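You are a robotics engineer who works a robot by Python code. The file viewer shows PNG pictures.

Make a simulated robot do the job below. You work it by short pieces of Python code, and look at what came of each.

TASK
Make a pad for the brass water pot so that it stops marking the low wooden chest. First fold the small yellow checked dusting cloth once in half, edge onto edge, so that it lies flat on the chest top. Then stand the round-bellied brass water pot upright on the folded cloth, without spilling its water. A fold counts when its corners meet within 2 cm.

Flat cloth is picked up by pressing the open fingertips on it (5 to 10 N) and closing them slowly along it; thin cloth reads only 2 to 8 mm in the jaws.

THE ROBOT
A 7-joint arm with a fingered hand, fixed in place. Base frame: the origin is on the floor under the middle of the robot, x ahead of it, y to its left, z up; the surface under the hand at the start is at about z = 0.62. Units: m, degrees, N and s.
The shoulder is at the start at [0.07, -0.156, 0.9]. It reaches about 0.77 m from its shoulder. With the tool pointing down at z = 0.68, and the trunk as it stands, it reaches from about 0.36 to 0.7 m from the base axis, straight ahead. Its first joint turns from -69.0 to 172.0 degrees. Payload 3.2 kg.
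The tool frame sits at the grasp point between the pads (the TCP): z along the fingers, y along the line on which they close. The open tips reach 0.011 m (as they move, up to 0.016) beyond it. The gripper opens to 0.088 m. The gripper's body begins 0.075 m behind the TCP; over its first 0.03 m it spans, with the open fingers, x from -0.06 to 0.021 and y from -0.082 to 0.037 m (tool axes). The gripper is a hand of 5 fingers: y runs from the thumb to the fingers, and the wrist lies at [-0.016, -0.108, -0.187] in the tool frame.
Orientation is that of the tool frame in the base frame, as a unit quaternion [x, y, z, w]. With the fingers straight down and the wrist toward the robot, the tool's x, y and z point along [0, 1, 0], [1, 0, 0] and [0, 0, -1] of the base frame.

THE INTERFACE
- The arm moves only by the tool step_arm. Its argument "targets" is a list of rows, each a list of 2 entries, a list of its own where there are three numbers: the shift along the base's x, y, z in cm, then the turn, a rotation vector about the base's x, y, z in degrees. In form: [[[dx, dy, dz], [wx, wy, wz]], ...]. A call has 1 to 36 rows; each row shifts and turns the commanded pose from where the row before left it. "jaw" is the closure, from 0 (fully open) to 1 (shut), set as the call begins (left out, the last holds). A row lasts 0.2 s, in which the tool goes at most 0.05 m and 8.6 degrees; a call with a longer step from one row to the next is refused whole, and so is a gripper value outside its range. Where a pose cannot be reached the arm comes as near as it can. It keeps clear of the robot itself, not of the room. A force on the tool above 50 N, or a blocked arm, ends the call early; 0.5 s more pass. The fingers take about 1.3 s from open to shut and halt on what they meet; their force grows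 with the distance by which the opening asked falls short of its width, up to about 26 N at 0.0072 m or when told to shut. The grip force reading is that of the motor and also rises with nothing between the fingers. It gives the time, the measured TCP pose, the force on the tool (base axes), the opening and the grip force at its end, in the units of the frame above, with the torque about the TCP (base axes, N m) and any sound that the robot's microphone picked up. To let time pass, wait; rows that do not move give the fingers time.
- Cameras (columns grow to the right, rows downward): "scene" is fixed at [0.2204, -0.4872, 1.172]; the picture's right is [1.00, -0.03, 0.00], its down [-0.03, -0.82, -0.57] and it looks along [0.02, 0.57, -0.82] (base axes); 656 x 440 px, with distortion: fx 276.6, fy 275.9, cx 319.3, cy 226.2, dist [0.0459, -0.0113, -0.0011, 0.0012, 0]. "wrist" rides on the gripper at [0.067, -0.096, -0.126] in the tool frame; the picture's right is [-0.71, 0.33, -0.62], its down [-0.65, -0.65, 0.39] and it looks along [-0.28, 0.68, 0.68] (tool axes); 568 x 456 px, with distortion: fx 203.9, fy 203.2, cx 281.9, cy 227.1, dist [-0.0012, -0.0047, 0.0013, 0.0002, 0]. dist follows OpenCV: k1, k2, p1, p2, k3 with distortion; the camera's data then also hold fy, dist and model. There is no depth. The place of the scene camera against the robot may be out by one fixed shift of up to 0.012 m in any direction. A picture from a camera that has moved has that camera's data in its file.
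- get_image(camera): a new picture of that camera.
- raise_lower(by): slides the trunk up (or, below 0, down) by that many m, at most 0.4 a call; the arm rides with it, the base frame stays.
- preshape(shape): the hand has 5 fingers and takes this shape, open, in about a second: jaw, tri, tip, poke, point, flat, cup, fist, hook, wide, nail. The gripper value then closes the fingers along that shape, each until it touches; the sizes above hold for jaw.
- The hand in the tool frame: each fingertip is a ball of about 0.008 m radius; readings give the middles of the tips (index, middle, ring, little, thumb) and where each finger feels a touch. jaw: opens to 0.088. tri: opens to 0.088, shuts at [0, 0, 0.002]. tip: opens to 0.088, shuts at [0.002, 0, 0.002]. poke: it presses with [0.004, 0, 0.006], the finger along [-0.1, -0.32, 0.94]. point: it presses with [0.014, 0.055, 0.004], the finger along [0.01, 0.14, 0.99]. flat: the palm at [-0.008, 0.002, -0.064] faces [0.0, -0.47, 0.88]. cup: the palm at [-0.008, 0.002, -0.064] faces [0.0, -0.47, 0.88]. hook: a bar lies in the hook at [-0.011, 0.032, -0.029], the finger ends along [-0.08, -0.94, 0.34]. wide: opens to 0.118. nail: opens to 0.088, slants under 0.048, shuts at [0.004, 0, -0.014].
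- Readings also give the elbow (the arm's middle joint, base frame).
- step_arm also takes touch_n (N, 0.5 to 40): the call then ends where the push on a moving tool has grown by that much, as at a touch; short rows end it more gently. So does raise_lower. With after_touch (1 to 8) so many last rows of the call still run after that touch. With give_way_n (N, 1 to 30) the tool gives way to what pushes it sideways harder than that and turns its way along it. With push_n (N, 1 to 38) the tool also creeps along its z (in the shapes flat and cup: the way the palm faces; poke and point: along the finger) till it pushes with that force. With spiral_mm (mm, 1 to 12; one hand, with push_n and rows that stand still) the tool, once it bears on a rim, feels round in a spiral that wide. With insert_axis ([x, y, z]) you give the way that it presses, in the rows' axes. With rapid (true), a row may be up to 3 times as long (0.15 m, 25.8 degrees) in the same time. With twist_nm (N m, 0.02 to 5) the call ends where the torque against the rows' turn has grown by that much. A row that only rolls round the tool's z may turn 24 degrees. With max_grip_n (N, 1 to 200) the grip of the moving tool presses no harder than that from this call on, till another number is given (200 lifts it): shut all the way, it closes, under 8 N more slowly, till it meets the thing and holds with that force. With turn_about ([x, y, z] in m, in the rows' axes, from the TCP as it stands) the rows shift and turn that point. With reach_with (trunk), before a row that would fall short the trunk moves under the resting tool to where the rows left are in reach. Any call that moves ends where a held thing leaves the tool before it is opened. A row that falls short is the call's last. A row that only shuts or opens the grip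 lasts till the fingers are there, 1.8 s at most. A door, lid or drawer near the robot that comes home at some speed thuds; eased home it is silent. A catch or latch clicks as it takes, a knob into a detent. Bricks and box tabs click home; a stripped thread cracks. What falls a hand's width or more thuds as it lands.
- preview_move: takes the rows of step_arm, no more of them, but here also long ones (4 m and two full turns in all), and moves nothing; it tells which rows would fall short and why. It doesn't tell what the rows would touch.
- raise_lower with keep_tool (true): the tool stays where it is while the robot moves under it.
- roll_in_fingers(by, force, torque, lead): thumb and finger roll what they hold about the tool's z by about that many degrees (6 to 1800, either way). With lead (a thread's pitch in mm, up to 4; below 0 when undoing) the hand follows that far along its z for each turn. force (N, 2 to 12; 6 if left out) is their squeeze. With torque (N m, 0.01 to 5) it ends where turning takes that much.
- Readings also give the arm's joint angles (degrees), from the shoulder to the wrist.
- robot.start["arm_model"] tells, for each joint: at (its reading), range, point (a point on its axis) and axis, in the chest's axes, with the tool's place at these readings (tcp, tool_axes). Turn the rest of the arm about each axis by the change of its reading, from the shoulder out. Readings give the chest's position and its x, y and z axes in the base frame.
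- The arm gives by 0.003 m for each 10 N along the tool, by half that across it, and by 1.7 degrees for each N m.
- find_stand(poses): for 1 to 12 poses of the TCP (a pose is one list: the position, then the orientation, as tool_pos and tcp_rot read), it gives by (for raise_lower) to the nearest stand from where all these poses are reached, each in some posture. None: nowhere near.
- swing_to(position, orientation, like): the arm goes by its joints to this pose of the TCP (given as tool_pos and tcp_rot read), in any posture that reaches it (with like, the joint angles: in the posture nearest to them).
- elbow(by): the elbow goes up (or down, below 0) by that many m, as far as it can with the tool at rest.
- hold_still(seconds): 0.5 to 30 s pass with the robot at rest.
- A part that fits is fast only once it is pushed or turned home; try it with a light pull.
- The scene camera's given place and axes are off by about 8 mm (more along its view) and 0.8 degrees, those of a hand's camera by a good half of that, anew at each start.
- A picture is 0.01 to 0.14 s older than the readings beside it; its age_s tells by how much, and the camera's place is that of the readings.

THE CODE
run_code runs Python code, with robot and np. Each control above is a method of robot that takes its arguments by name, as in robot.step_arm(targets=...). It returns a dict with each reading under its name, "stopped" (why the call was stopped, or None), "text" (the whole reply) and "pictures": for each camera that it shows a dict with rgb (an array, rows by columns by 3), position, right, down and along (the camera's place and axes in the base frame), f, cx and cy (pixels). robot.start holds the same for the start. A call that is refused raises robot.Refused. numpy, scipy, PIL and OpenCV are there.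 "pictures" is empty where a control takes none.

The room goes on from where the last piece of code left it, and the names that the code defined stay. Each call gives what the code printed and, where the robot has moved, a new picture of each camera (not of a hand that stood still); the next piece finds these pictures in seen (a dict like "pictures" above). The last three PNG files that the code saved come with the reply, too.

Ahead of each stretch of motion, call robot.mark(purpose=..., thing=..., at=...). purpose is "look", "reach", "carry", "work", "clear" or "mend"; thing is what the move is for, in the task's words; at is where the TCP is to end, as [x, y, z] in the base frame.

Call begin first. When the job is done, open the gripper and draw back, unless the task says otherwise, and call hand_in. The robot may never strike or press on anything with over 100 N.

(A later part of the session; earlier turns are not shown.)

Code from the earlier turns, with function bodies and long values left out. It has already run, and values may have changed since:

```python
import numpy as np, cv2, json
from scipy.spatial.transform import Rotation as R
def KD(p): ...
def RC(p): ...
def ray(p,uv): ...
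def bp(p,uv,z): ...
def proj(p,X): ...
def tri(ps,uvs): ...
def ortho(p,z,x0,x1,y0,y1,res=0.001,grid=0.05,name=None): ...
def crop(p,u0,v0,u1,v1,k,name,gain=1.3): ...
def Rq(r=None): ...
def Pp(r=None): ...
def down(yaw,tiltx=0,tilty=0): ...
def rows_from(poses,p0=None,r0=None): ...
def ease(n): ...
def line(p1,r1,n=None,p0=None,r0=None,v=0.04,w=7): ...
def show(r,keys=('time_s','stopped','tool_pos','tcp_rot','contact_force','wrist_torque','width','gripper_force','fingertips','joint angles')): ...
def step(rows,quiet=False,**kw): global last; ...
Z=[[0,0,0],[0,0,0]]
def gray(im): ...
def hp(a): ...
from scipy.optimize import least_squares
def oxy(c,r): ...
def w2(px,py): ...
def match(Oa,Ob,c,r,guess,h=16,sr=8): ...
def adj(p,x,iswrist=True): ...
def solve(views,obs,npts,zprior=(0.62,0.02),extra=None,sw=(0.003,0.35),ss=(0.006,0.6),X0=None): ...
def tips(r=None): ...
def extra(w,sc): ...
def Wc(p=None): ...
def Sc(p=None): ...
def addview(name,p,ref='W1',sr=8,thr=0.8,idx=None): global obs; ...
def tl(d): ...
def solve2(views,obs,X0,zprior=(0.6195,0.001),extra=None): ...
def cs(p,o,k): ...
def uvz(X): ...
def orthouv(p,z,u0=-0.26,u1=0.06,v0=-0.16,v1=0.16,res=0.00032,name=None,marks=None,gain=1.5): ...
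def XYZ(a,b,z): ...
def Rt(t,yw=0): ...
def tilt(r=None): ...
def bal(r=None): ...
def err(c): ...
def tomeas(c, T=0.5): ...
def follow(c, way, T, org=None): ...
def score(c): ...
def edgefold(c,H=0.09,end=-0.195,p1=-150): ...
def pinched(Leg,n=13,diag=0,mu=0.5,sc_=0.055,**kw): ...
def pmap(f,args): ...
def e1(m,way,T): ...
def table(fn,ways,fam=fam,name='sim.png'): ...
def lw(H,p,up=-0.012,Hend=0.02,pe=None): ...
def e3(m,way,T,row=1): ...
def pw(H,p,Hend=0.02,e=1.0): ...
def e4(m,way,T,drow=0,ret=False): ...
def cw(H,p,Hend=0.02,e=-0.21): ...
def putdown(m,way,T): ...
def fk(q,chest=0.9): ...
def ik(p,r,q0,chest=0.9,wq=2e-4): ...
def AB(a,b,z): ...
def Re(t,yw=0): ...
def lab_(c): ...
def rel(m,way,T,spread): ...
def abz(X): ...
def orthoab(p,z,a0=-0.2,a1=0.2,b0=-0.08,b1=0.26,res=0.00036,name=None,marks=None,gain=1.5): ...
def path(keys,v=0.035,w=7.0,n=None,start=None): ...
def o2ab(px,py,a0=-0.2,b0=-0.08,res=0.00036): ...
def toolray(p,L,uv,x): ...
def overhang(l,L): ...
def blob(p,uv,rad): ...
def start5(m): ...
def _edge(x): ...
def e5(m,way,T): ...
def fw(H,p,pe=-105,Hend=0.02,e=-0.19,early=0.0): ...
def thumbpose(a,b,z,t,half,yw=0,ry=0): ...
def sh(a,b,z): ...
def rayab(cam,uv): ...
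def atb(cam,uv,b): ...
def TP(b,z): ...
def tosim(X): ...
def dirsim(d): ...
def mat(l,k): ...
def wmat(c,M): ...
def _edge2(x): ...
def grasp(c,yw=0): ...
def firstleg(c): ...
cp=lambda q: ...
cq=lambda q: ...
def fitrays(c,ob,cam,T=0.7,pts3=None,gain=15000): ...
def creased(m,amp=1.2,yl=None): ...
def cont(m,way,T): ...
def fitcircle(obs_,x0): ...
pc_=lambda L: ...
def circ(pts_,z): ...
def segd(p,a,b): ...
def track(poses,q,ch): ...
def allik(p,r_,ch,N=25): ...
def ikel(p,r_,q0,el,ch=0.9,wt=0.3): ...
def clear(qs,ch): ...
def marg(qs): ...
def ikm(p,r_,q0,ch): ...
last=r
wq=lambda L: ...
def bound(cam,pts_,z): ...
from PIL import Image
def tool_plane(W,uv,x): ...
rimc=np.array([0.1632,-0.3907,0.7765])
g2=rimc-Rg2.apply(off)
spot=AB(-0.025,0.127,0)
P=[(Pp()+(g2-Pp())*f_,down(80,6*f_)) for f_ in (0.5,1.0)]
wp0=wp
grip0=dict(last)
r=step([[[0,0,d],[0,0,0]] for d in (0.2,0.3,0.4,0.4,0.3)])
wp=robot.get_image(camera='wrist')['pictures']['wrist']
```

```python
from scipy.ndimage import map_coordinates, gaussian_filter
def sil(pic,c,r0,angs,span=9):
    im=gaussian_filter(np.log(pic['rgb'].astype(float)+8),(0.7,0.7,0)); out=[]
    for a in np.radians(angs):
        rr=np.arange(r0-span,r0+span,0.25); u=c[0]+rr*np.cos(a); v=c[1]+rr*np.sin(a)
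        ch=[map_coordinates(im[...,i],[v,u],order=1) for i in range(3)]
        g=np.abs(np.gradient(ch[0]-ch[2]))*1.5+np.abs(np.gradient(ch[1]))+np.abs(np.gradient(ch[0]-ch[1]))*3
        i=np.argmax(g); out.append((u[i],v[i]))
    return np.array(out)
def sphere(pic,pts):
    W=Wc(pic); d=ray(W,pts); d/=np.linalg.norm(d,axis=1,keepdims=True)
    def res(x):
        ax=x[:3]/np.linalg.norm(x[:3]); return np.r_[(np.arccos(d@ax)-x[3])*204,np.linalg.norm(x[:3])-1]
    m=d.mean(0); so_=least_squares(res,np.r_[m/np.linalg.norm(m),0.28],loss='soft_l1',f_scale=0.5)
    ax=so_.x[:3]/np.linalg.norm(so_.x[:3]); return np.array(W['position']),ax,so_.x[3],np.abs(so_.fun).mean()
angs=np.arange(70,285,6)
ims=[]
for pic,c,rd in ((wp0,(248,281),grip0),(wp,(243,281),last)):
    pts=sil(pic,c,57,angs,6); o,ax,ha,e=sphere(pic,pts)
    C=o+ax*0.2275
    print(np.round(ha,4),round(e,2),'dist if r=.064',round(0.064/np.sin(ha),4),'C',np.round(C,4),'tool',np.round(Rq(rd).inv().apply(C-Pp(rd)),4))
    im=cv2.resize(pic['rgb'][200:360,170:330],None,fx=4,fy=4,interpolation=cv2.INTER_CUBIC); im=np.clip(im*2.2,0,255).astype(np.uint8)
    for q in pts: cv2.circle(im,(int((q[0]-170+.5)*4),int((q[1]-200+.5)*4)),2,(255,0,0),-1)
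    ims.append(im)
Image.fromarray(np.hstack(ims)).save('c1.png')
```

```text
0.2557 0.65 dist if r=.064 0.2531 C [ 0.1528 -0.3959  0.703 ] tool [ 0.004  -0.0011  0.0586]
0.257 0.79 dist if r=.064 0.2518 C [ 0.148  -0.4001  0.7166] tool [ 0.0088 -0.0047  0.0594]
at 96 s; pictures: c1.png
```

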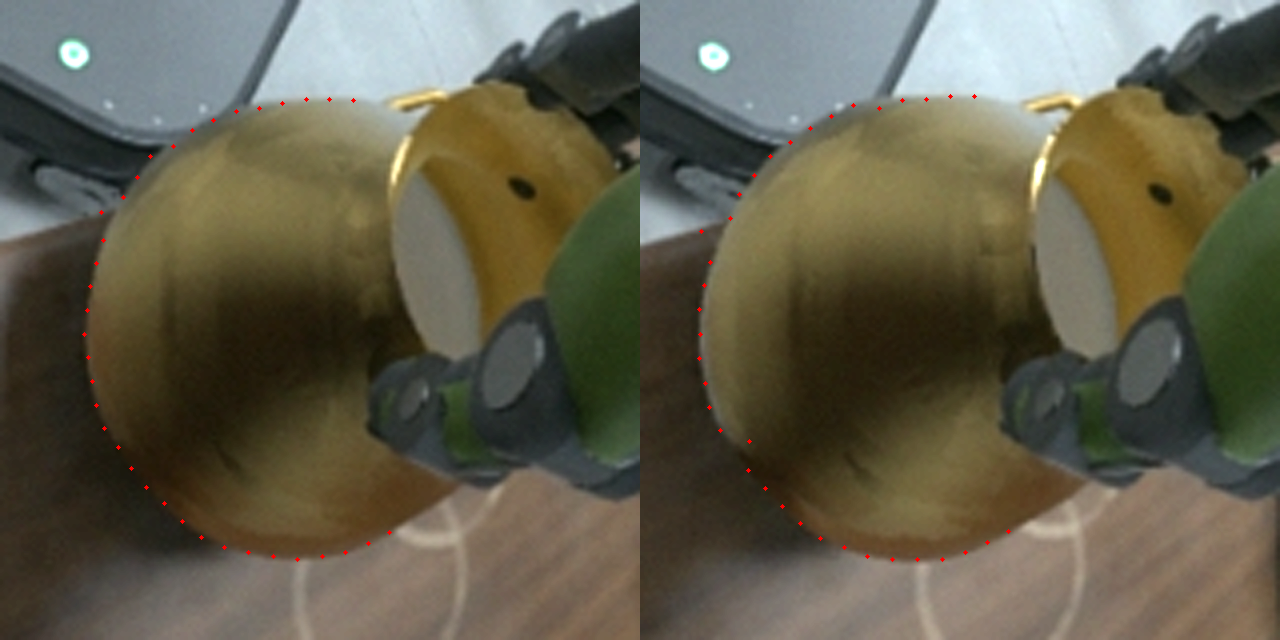

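```python
def belly(pic,rd,c,dist=0.253):
    pts=sil(pic,c,57,angs,6); o,ax,ha,e=sphere(pic,pts); C=o+ax*dist
    return Rq(rd).inv().apply(C-Pp(rd)),C
b0,C0=belly(wp0,grip0,(248,281)); b1,C1=belly(wp,last,(243,281))
print(np.round(C0,4),np.round(b0,4),np.round(b1,4))
rim_t=Rq(grip0).inv().apply(rimc-Pp(grip0)); ax0=Rq(grip0).inv().apply([0,0,-1.])
bel_t0=rim_t+ax0*0.0965
rim_t1=rim_t+np.array([0,-0.001,0.001]); bel_t1=bel_t0+(b1-b0)
ax1=bel_t1-rim_t1; ax1/=np.linalg.norm(ax1)
print('rim',np.round(rim_t1,4),'axis tool',np.round(ax0,3),np.round(ax1,3),'tilt',np.degrees(np.arccos(ax0@ax1)))
base_t=rim_t1+ax1*0.157
def upright(Rr):
    a=Rr.apply(ax1); v=np.cross(a,[0,0,-1.]); return R.from_rotvec(v/np.linalg.norm(v)*np.arcsin(np.linalg.norm(v)))*Rr
R_now=Rq(); R_end=R.from_euler('z',-20,degrees=True)*upright(R_now)
base_now=Pp()+R_now.apply(base_t); print('base now',np.round(base_now,4))
B1=np.r_[spot[:2],0.623+0.018]
# path of the pot's foot
n=24; tt=np.arange(1,n+1)/n
def sm(x): x=np.clip(x,0,1); return x*x*(3-2*x)
fx=sm((tt-0.04)/0.93)
zz=base_now[2]+(0.680-base_now[2])*sm(tt/0.30)+(B1[2]-0.680)*sm((tt-0.70)/0.30)
poses=[];feet=[]
for t_,f_,z_ in zip(tt,fx,zz):
    Ru=R.from_rotvec((upright(R_now)*R_now.inv()).as_rotvec()*sm(t_/0.5))*R_now
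    Rr=R.from_euler('z',-20*f_,degrees=True)*Ru
    ft=np.r_[base_now[:2]+(B1[:2]-base_now[:2])*f_,z_]; feet.append(ft)
    poses.append((ft-Rr.apply(base_t),Rr))
print(np.round(np.c_[feet,[p[0] for p in poses]],3))
rows=rows_from(poses); print(np.abs(np.array(rows)).max(0))
print(robot.preview_move(targets=rows+[[[0,0,-2.5],[0,0,0]],[[0,0,7],[0,0,0]]])['text'])
```

```text
[ 0.1624 -0.3884  0.6806] [-0.004   0.0102  0.08  ] [0.0014 0.0063 0.0811]
rim [-0.0057 -0.0027 -0.0142] axis tool [0.005 0.102 0.995] [0.06  0.072 0.996] tilt 3.598999933238179
base now [ 0.1539 -0.3969  0.6329]
[[ 0.154 -0.397  0.635  0.158 -0.391  0.778]
 [ 0.156 -0.395  0.642  0.16  -0.389  0.784]
 [ 0.163 -0.39   0.651  0.166 -0.385  0.793]
 [ 0.174 -0.383  0.66   0.176 -0.378  0.803]
 [ 0.187 -0.373  0.669  0.189 -0.368  0.812]
 [ 0.204 -0.361  0.677  0.204 -0.356  0.819]
 [ 0.224 -0.347  0.68   0.223 -0.343  0.822]
 [ 0.245 -0.331  0.68   0.243 -0.327  0.822]
 [ 0.268 -0.314  0.68   0.266 -0.311  0.822]
 [ 0.293 -0.297  0.68   0.29  -0.293  0.822]
 [ 0.318 -0.278  0.68   0.315 -0.275  0.822]
 [ 0.344 -0.26   0.68   0.34  -0.256  0.822]
 [ 0.37  -0.241  0.68   0.367 -0.238  0.822]
 [ 0.396 -0.222  0.68   0.392 -0.219  0.822]
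 [ 0.421 -0.205  0.68   0.417 -0.201  0.822]
 [ 0.444 -0.187  0.68   0.441 -0.184  0.822]
 [ 0.466 -0.172  0.68   0.463 -0.168  0.822]
 [ 0.486 -0.157  0.677  0.483 -0.154  0.819]
 [ 0.504 -0.145  0.671  0.5   -0.141  0.814]
 [ 0.519 -0.134  0.664  0.515 -0.13   0.806]
 [ 0.53  -0.126  0.656  0.526 -0.122  0.798]
 [ 0.537 -0.12   0.648  0.534 -0.117  0.791]
 [ 0.541 -0.118  0.643  0.538 -0.114  0.785]
 [ 0.541 -0.118  0.641  0.538 -0.114  0.783]]
[[2.60491681 1.88150827 0.97795131]
 [0.17416757 0.45329999 1.34162834]]
every row is in reach
fingertips at the last pose, as now bent (base frame): [[0.553, -0.07, 0.826], [0.564, -0.09, 0.824], [0.577, -0.101, 0.829], [0.594, -0.105, 0.844], [0.518, -0.145, 0.83]]
at 96 s; pictures: scene, wrist
```

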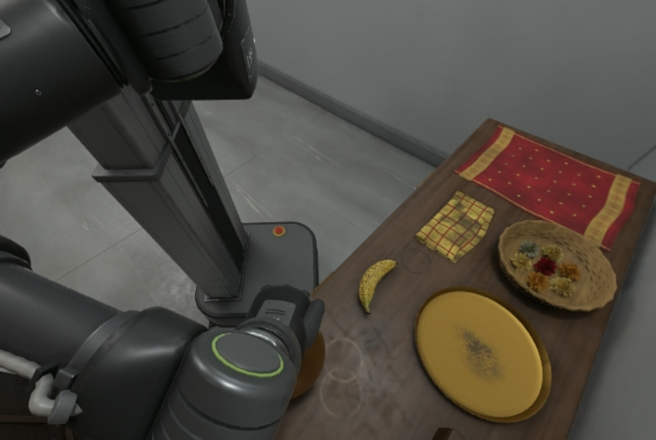

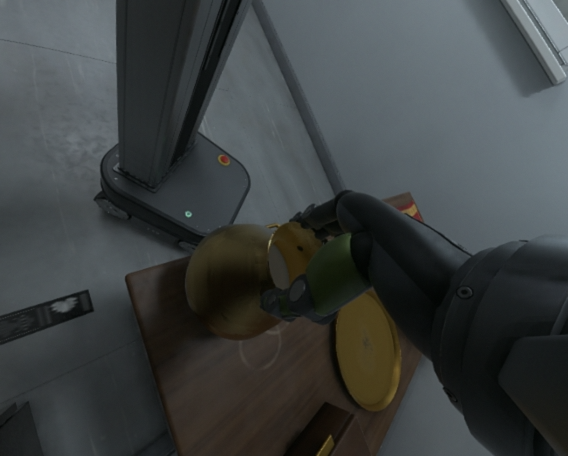

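```python
robot.mark(purpose='carry',thing='brass water pot',at=[0.538,-0.114,0.765])
r=step(rows)
wp=robot.get_image(camera='wrist')['pictures']['wrist']; sp=robot.get_image(camera='scene')['pictures']['scene']
crop(wp,140,170,400,400,4,'c1.png',2.0)
crop(sp,380,120,560,300,5,'c2.png',1.5)
```

```text
stopped: None
time_s: 102.3
tool_pos: [0.5369, -0.1146, 0.7859]
tcp_rot: [0.26, 0.965, -0.042, 0.018]
contact_force: [-0.2, -1.1, -7.4]
wrist_torque: [0.02, 0.02, 0.01]
width: 0.0592
gripper_force: 25.7
shape: jaw
fingertips: [[0.0082, 0.0444, 0.0005], [-0.0107, 0.0349, 0.0029], [-0.0289, 0.0336, -0.0003], [-0.0452, 0.0349, -0.0143], [0.001, -0.0345, 0.0023]]
touch: [[0.0071, 0.0354, -0.0156], [-0.0099, 0.0374, -0.0145], [-0.0257, 0.0316, -0.0112], -, [0.0013, -0.0353, -0.0116]]
joint angles: [94.9, 53.7, 69.7, 89.6, -71.3, -43.4, -34.5]
elbow: [0.2392, -0.3367, 1.0659]
joints allow a turn about the tool's z of: [190.0, -70.0]
trunk travel left (down, up): [-0.686, 0.154]
chest position: [0.0016, -0.0027, 1.0601]
chest axes: [[1.0, 0.0, -0.0019], [0.0, 1.0, 0.0017], [0.0019, -0.0017, 1.0]]
at 102 s; pictures: scene, wrist, c1.png, c2.png
```

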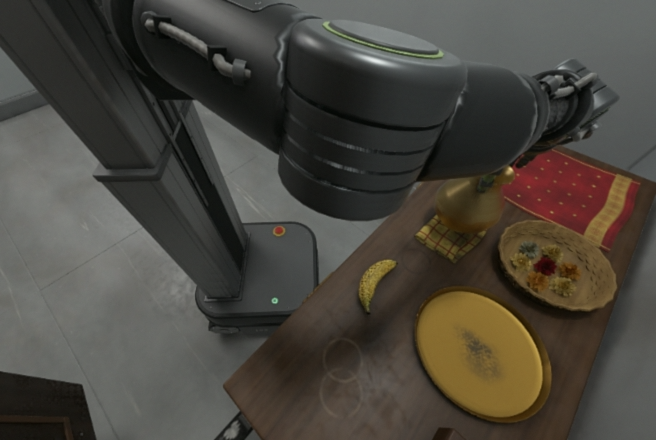

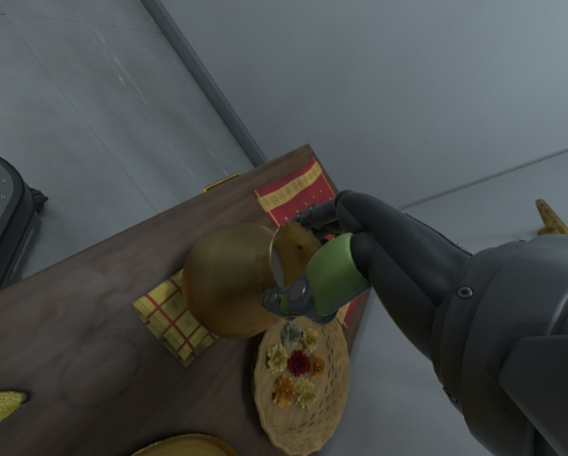

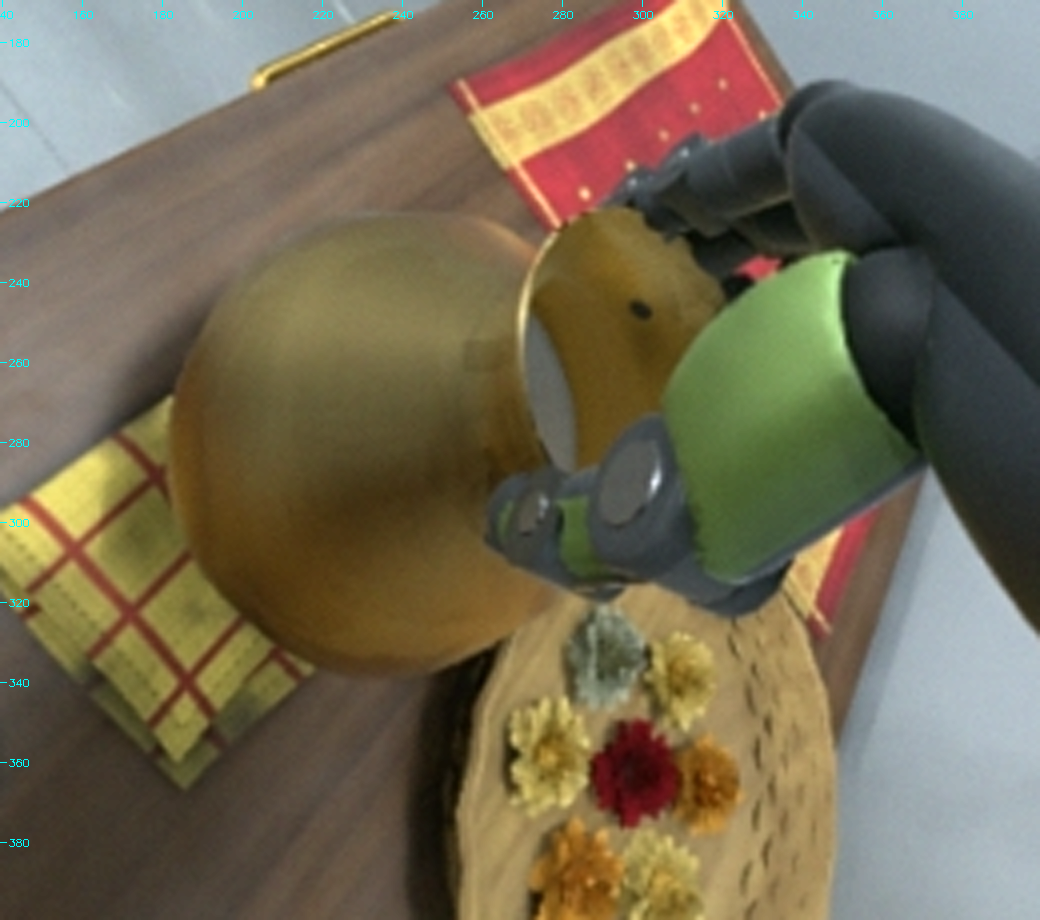

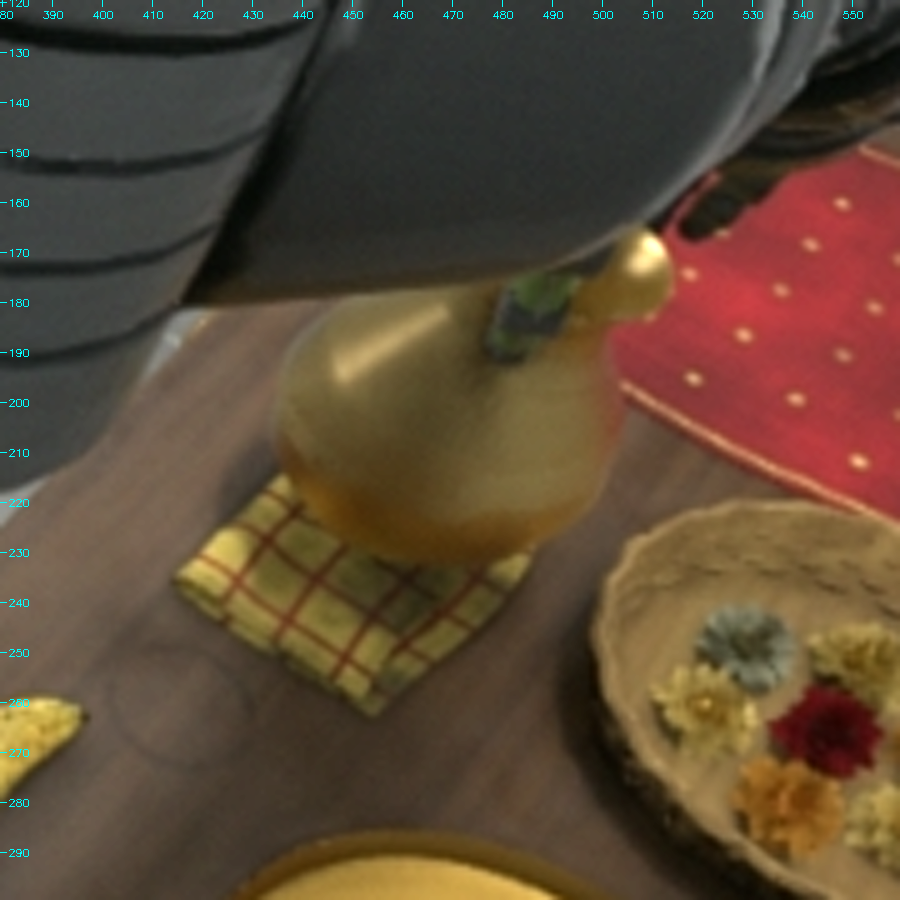

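```python
b2,C2=belly(wp,last,(240,280)); print('belly tool',np.round(b2,4),'base',np.round(C2,4),'ab',np.round(abz(C2),4))
pts=sil(wp,(240,280),57,angs,6); print(sphere(wp,pts)[2:])
# scene silhouette
S=Sc(sp)
pts=sil(sp,(469,202),33,np.r_[np.arange(-10,215,8)],4)
d=ray(S,pts); d/=np.linalg.norm(d,axis=1,keepdims=True)
def res(x):
    ax=x[:3]/np.linalg.norm(x[:3]); return np.r_[(np.arccos(d@ax)-x[3])*276,np.linalg.norm(x[:3])-1]
m=d.mean(0); so_=least_squares(res,np.r_[m/np.linalg.norm(m),0.1],loss='soft_l1',f_scale=0.5); axs=so_.x[:3]/np.linalg.norm(so_.x[:3])
o1,a1_,_,_=sphere(wp,sil(wp,(240,280),57,angs,6)); o2=np.array(S['position'])
ts=np.linalg.lstsq(np.c_[a1_,-axs],o2-o1,rcond=None)[0]; X1=o1+a1_*ts[0]; X2=o2+axs*ts[1]
print('tri',np.round(X1,4),np.round(X2,4),ts,'r scene',ts[1]*np.sin(so_.x[3]),np.round(abz(X1),4))
rimb=Pp()+Rq().apply(rim_t1+[0,0.0005,0.002]); print('rim',np.round(rimb,4),np.round(abz(rimb),4))
bel_t2=bel_t0+(b2-b0); ax2=bel_t2-(rim_t1+[0,0.0005,0.002]); ax2/=np.linalg.norm(ax2); a=Rq().apply(ax2); print('axis',np.round(a,3),np.degrees(np.arccos(-a[2])))
foot=rimb+a*0.157; print('foot',np.round(foot,4),np.round(abz(foot),4))
th=np.radians(np.arange(0,360,15))
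im=cv2.resize(wp['rgb'][170:400,120:400],None,fx=4,fy=4,interpolation=cv2.INTER_CUBIC); im=np.clip(im*2.0,0,255).astype(np.uint8)
W=Wc(wp)
for q in proj(W,np.c_[foot[0]+0.034*np.cos(th),foot[1]+0.034*np.sin(th),0*th+0.623]): cv2.circle(im,(int((q[0]-120+.5)*4),int((q[1]-170+.5)*4)),2,(0,255,255),-1)
for q in proj(W,np.c_[rimb[0]+0.037*np.cos(th),rimb[1]+0.037*np.sin(th),0*th+rimb[2]]): cv2.circle(im,(int((q[0]-120+.5)*4),int((q[1]-170+.5)*4)),2,(255,0,0),-1)
cq_=proj(W,[AB(-0.112,0.078,0.622),AB(0.087,0.078,0.622),AB(0.087,0.185,0.622),AB(-0.112,0.185,0.622)])
cv2.polylines(im,[((cq_-[120,170]+.5)*4).astype(np.int32)],True,(0,255,0),1)
Image.fromarray(im).save('c1.png')
```

```text
belly tool [0.0033 0.0076 0.0818] base [ 0.5389 -0.1138  0.7037] ab [[-0.0237  0.1226  0.7037]]
(np.float64(0.2590306967788263), np.float64(0.7452673848196305))
tri [ 0.5385 -0.1139  0.7044] [ 0.54   -0.1142  0.7051] [0.25217953 0.67753067] r scene 0.06493551044415803 [[-0.0241  0.1224  0.7044]]
rim [ 0.5406 -0.1182  0.7985] [[-0.0257  0.1269  0.7985]]
axis [-0.017  0.021 -1.   ] 1.553501891619401
foot [ 0.5379 -0.1149  0.6416] [[-0.0252  0.1227  0.6416]]
at 102 s; pictures: c1.png
```

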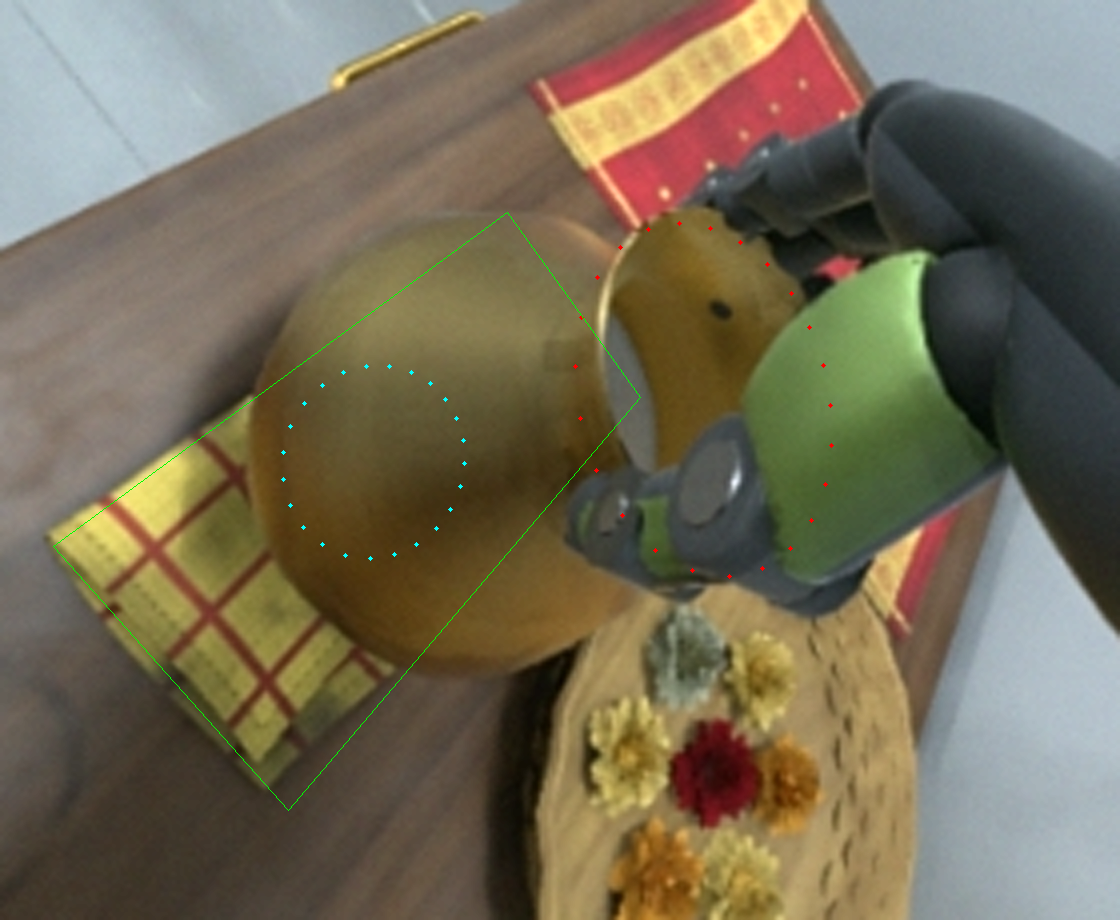

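```python
def rimfit(pic,rd,bel,c0,rfix=None):
    W=Wc(pic); ax=(c0-bel)/np.linalg.norm(c0-bel)
    im=gaussian_filter(pic['rgb'].astype(float).sum(2),0.6)
    return W
ims=[]
for pic in (wp0,wp):
    crop(pic,255,205,335,300,8,'t.png',2.4); ims.append(np.array(Image.open('t.png')))
Image.fromarray(np.hstack(ims)).save('c1.png')
import os; os.remove('t.png')
```

```text
at 102 s; pictures: c1.png
```

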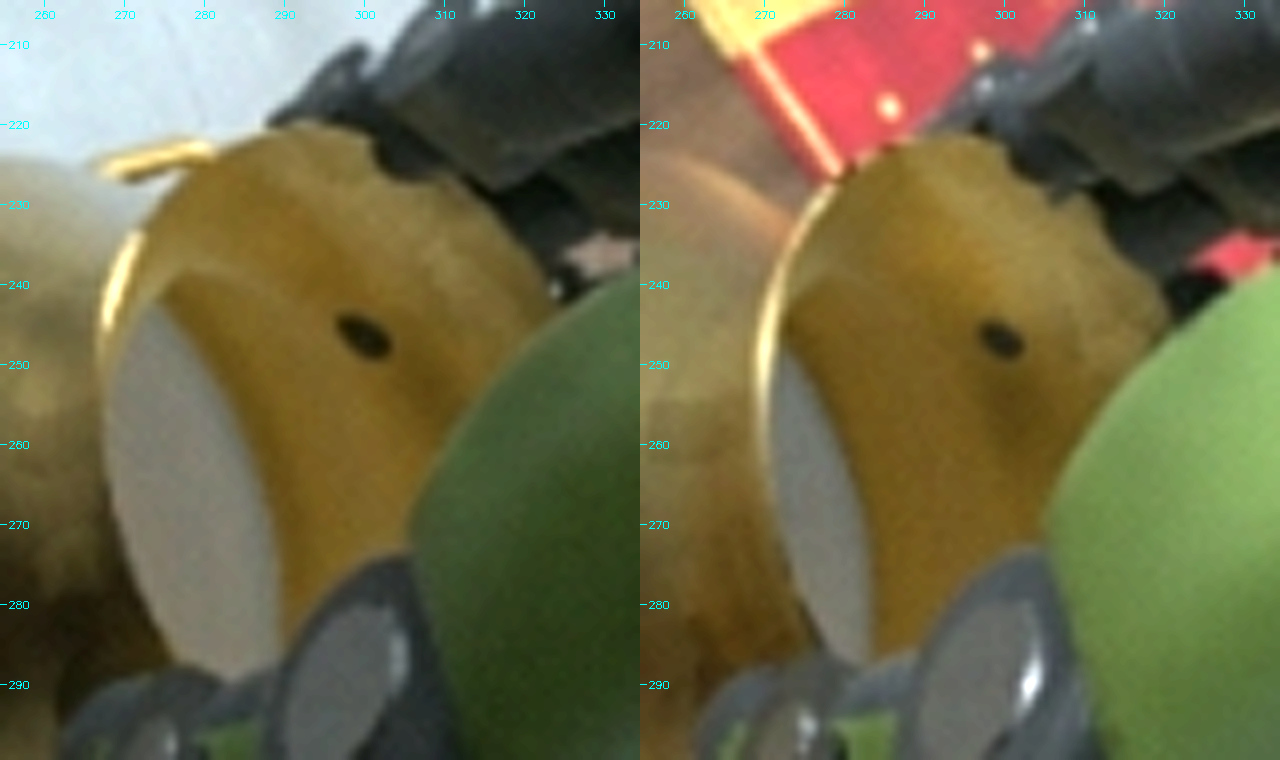

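```python
ax1=ax2; base_t=Rq().inv().apply(foot-Pp())
R_now=Rq(); Ru=upright(R_now)
poses=[]
zs=np.cumsum([0.003,0.0045,0.004,0.003,0.002,0.002,0.002,0.002,0.002,0.002,0.002])
for i,dz in enumerate(zs):
    f_=min(1,(i+1)/3)
    Rr=R.from_rotvec((Ru*R_now.inv()).as_rotvec()*f_)*R_now
    ft=np.r_[foot[:2]+(AB(-0.023,0.127,0)[:2]-foot[:2])*f_,foot[2]-dz]
    poses.append((ft-Rr.apply(base_t),Rr))
robot.mark(purpose='carry',thing='brass water pot',at=[float(x) for x in np.r_[poses[-1][0][:2],0.765]])
r=step(rows_from(poses),touch_n=6)
wp=robot.get_image(camera='wrist')['pictures']['wrist']; sp=robot.get_image(camera='scene')['pictures']['scene']
crop(wp,120,170,400,400,4,'c1.png',2.0)
crop(sp,380,120,560,300,5,'c2.png',1.5)
print('foot',np.round(Pp()+Rq().apply(base_t),4),np.round(abz(Pp()+Rq().apply(base_t)),4))
```

```text
stopped: stopped in row 10: the force on the tool changed by as much as was asked; the commanded pose now lies on the row's line, as far along as the tool got
time_s: 104.9
tool_pos: [0.5392, -0.1128, 0.7641]
tcp_rot: [0.26, 0.964, -0.05, 0.028]
contact_force: [-0.2, -0.4, -4.1]
wrist_torque: [0.04, -0.06, -0.02]
width: 0.0595
gripper_force: 26.5
shape: jaw
fingertips: [[0.0089, 0.0448, -0.0003], [-0.0089, 0.0363, 0.0034], [-0.0288, 0.0343, 0.0008], [-0.0452, 0.0349, -0.0143], [0.0001, -0.035, 0.0025]]
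touch: [[0.0068, 0.0356, -0.0157], [-0.01, 0.038, -0.0131], [-0.0265, 0.0321, -0.014], -, [0.0015, -0.0343, -0.0124]]
joint angles: [93.6, 51.9, 67.7, 88.7, -73.3, -39.9, -33.8]
elbow: [0.2436, -0.336, 1.0584]
joints allow a turn about the tool's z of: [10.0, -70.0]
trunk travel left (down, up): [-0.686, 0.154]
chest position: [0.0012, -0.0025, 1.0601]
chest axes: [[1.0, 0.0, -0.0015], [0.0, 1.0, 0.0015], [0.0015, -0.0015, 1.0]]
stopped in row 10: the force on the tool changed by as much as was asked; the commanded pose now lies on the row's line, as far along as the tool got
foot [ 0.5424 -0.1161  0.6198] [[-0.0229  0.1267  0.6198]]
at 105 s; pictures: scene, wrist, c1.png, c2.png
```

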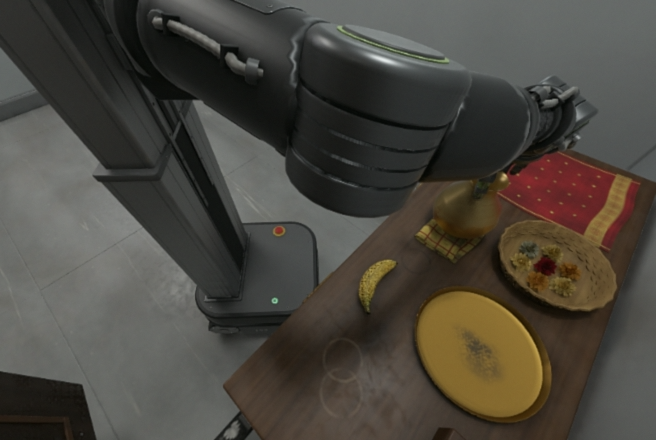

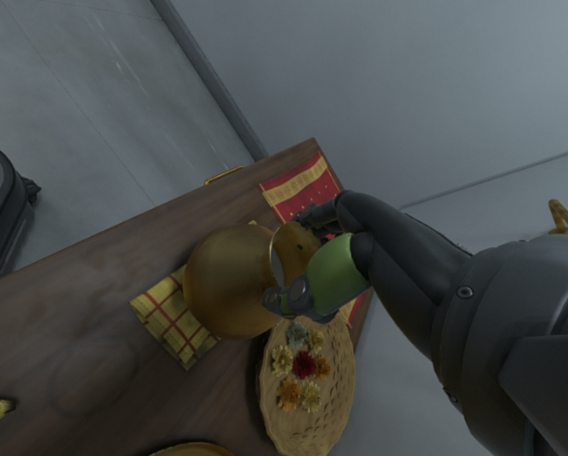

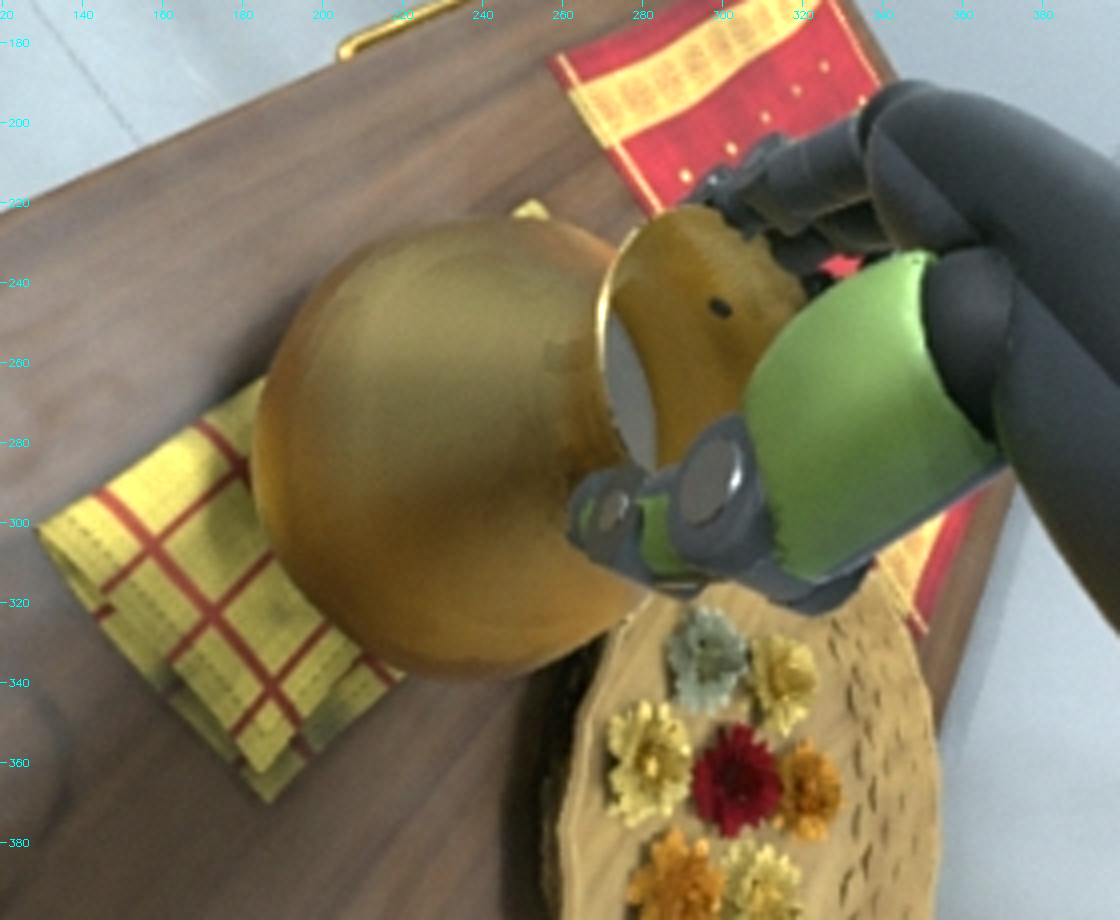

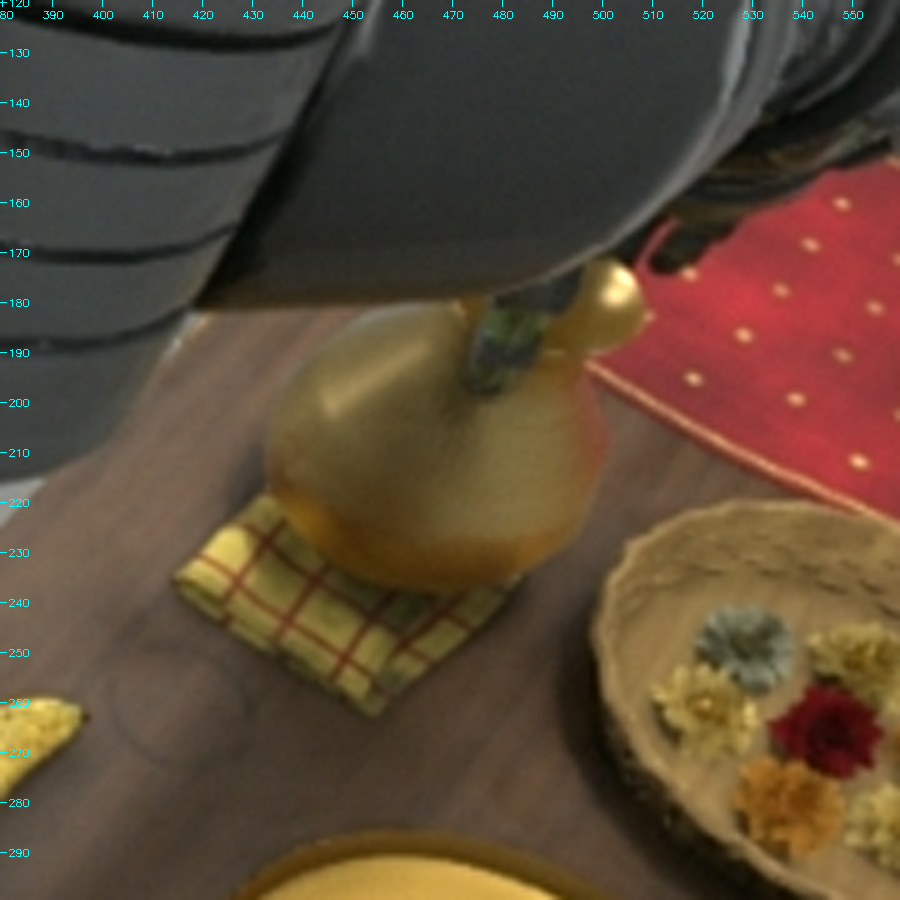

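```python
r=step([[[0,0,-0.15],[0,0,0]]],quiet=True); print(r['tool_pos'],r['contact_force'],r['wrist_torque'],r['stopped'])
if r['contact_force'][2]>-3.0:
    robot.mark(purpose='clear',thing='brass water pot',at=[float(x) for x in Pp()])
    r=step([Z]*3,jaw=0.0)
wp=robot.get_image(camera='wrist')['pictures']['wrist']; sp=robot.get_image(camera='scene')['pictures']['scene']
crop(wp,120,170,400,400,4,'c1.png',2.0)
crop(sp,380,120,560,300,5,'c2.png',1.5)
```

```text
[0.5392, -0.1128, 0.7639] [-0.7, -0.7, -2.0] [0.06, -0.07, 0.04] None
stopped: None
time_s: 108.8
tool_pos: [0.5398, -0.112, 0.764]
tcp_rot: [0.26, 0.964, -0.05, 0.029]
contact_force: [0.7, 0.1, -0.7]
mean force: [0.01, -0.23, -0.81]
wrist_torque: [0.01, -0.02, 0.04]
width: 0.0874
gripper_force: 0.0
shape: jaw
fingertips: [[0.0097, 0.0503, -0.001], [-0.0097, 0.0512, 0.0035], [-0.0277, 0.0478, -0.0002], [-0.0453, 0.0451, -0.0192], [-0.0001, -0.0531, 0.0022]]
joint angles: [93.6, 51.8, 67.5, 88.6, -73.3, -39.8, -33.7]
elbow: [0.243, -0.3371, 1.0617]
joints allow a turn about the tool's z of: [10.0, -70.0]
trunk travel left (down, up): [-0.686, 0.154]
chest position: [0.0, -0.0015, 1.0588]
chest axes: [[1.0, 0.0, -0.0009], [0.0, 1.0, 0.0013], [0.0009, -0.0013, 1.0]]
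at 109 s; pictures: scene, wrist, c1.png, c2.png
```

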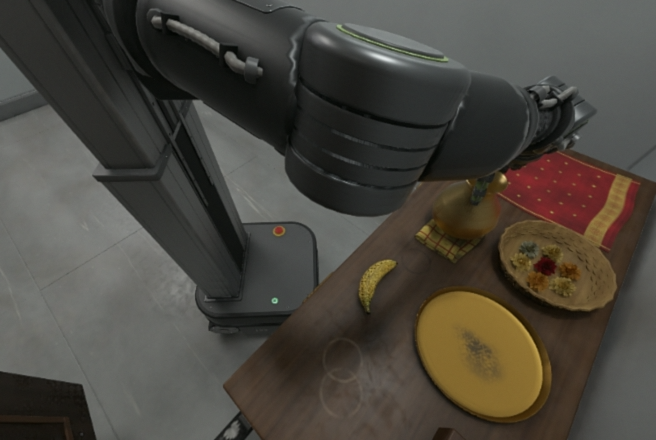

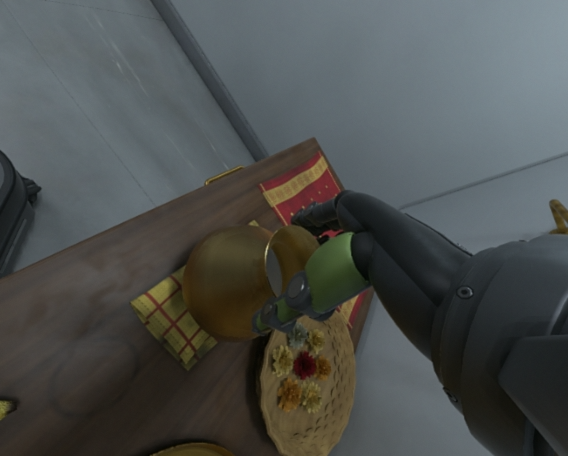

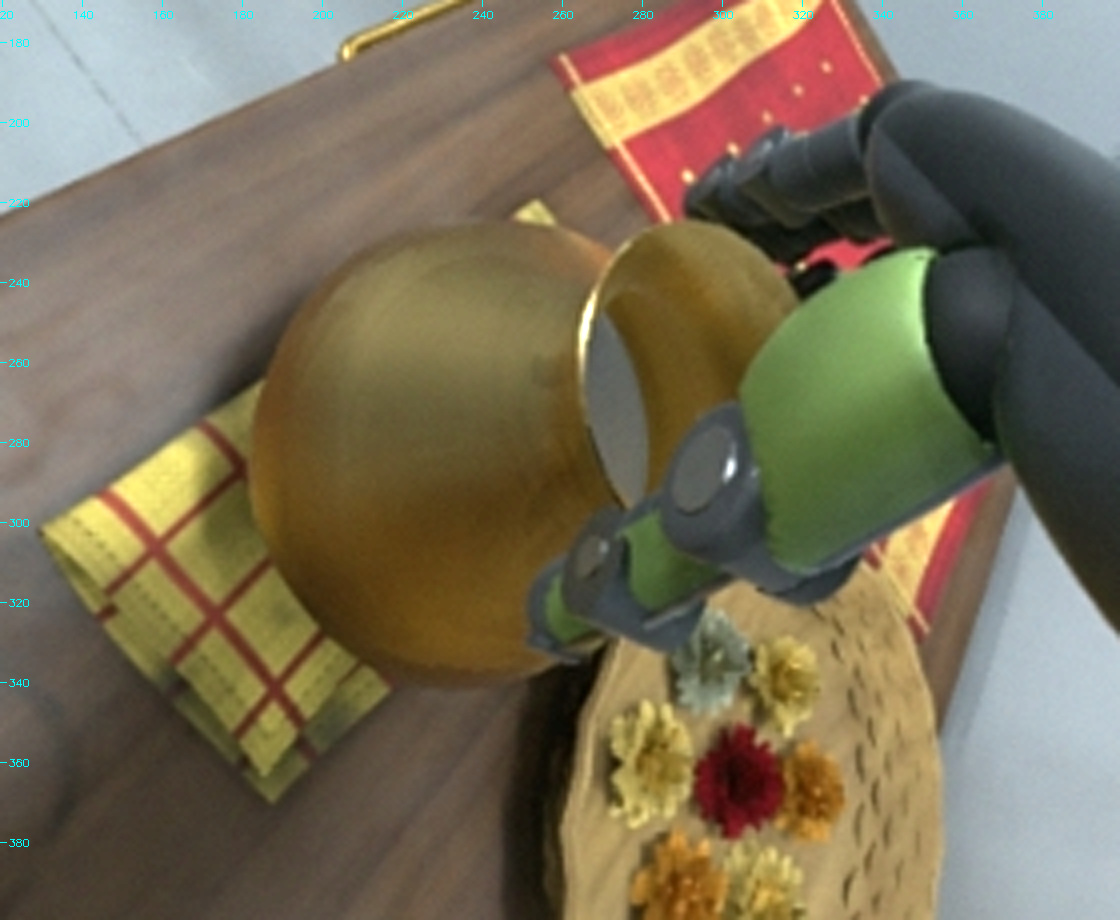

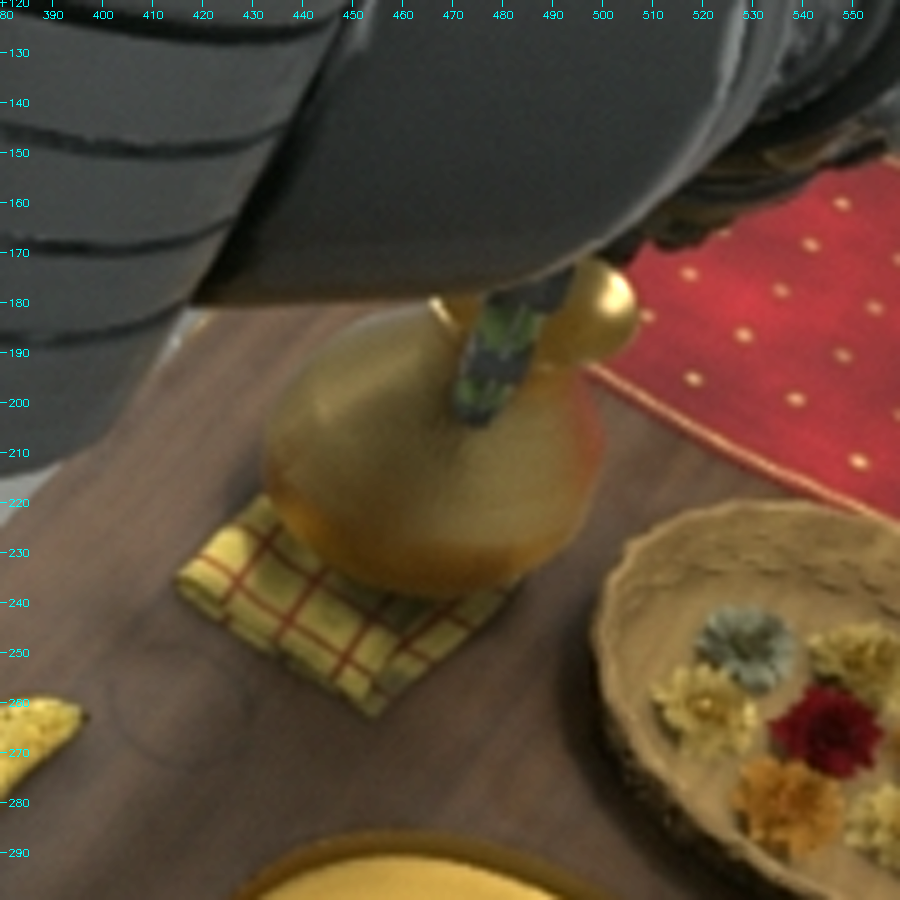

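```python
p0=Pp(); r0=Rq(); yt=r0.apply([0,1,0]); yt[2]=0
endp=np.array([0.45,0.0,0.86]); endr=down(20)
keys=[(p0+[0,0,0.022]-yt*0.002,r0),(p0+[0,0,0.05]-yt*0.002,r0),(endp,endr)]
P=path(keys,v=0.022,w=6.0); rows=rows_from(P)
print(np.round([p[0] for p in P],4))
pv=robot.preview_move(targets=rows)['text']; print(pv)
if 'every row is in reach' in pv:
    robot.mark(purpose='clear',thing='brass water pot',at=[float(x) for x in endp])
    r=step(rows)
    wp=robot.get_image(camera='wrist')['pictures']['wrist']; sp=robot.get_image(camera='scene')['pictures']['scene']
    Image.fromarray(np.clip(wp['rgb']*1.7,0,255).astype(np.uint8)).resize((1136,912),Image.LANCZOS).save('c1.png')
    crop(sp,380,120,560,300,5,'c2.png',1.5)
```

```text
[[ 0.5395 -0.1125  0.7682]
 [ 0.5389 -0.1136  0.7807]
 [ 0.5388 -0.1137  0.7988]
 [ 0.5388 -0.1137  0.8142]
 [ 0.5375 -0.1121  0.8228]
 [ 0.5338 -0.1073  0.8307]
 [ 0.5278 -0.0997  0.8379]
 [ 0.5196 -0.0892  0.8443]
 [ 0.5094 -0.0761  0.8497]
 [ 0.4972 -0.0605  0.8541]
 [ 0.4832 -0.0425  0.8573]
 [ 0.4674 -0.0223  0.8593]
 [ 0.4545 -0.0058  0.86  ]
 [ 0.45    0.      0.86  ]]
every row is in reach
fingertips at the last pose, as now bent (base frame): [[0.494, 0.026, 0.859], [0.501, 0.009, 0.855], [0.505, -0.01, 0.858], [0.508, -0.027, 0.877], [0.4, -0.018, 0.855]]
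stopped: None
time_s: 112.0
tool_pos: [0.449, 0.0012, 0.8588]
tcp_rot: [0.574, 0.819, 0.0, 0.001]
contact_force: [-0.4, 0.5, 0.7]
wrist_torque: [0.0, 0.02, -0.02]
width: 0.0874
gripper_force: 0.0
shape: jaw
fingertips: [[0.0097, 0.0503, -0.001], [-0.0097, 0.0512, 0.0035], [-0.0283, 0.0503, -0.0004], [-0.0447, 0.0459, -0.019], [-0.0001, -0.0531, 0.0022]]
joint angles: [112.4, 48.4, 65.1, 126.7, -118.4, -57.0, 69.2]
elbow: [0.2461, -0.326, 1.1211]
joints allow a turn about the tool's z of: [130.0, -200.0]
trunk travel left (down, up): [-0.686, 0.154]
chest position: [0.0018, -0.0018, 1.0612]
chest axes: [[1.0, 0.0, -0.0007], [0.0, 1.0, 0.001], [0.0007, -0.001, 1.0]]
at 112 s; pictures: scene, wrist, c1.png, c2.png
```

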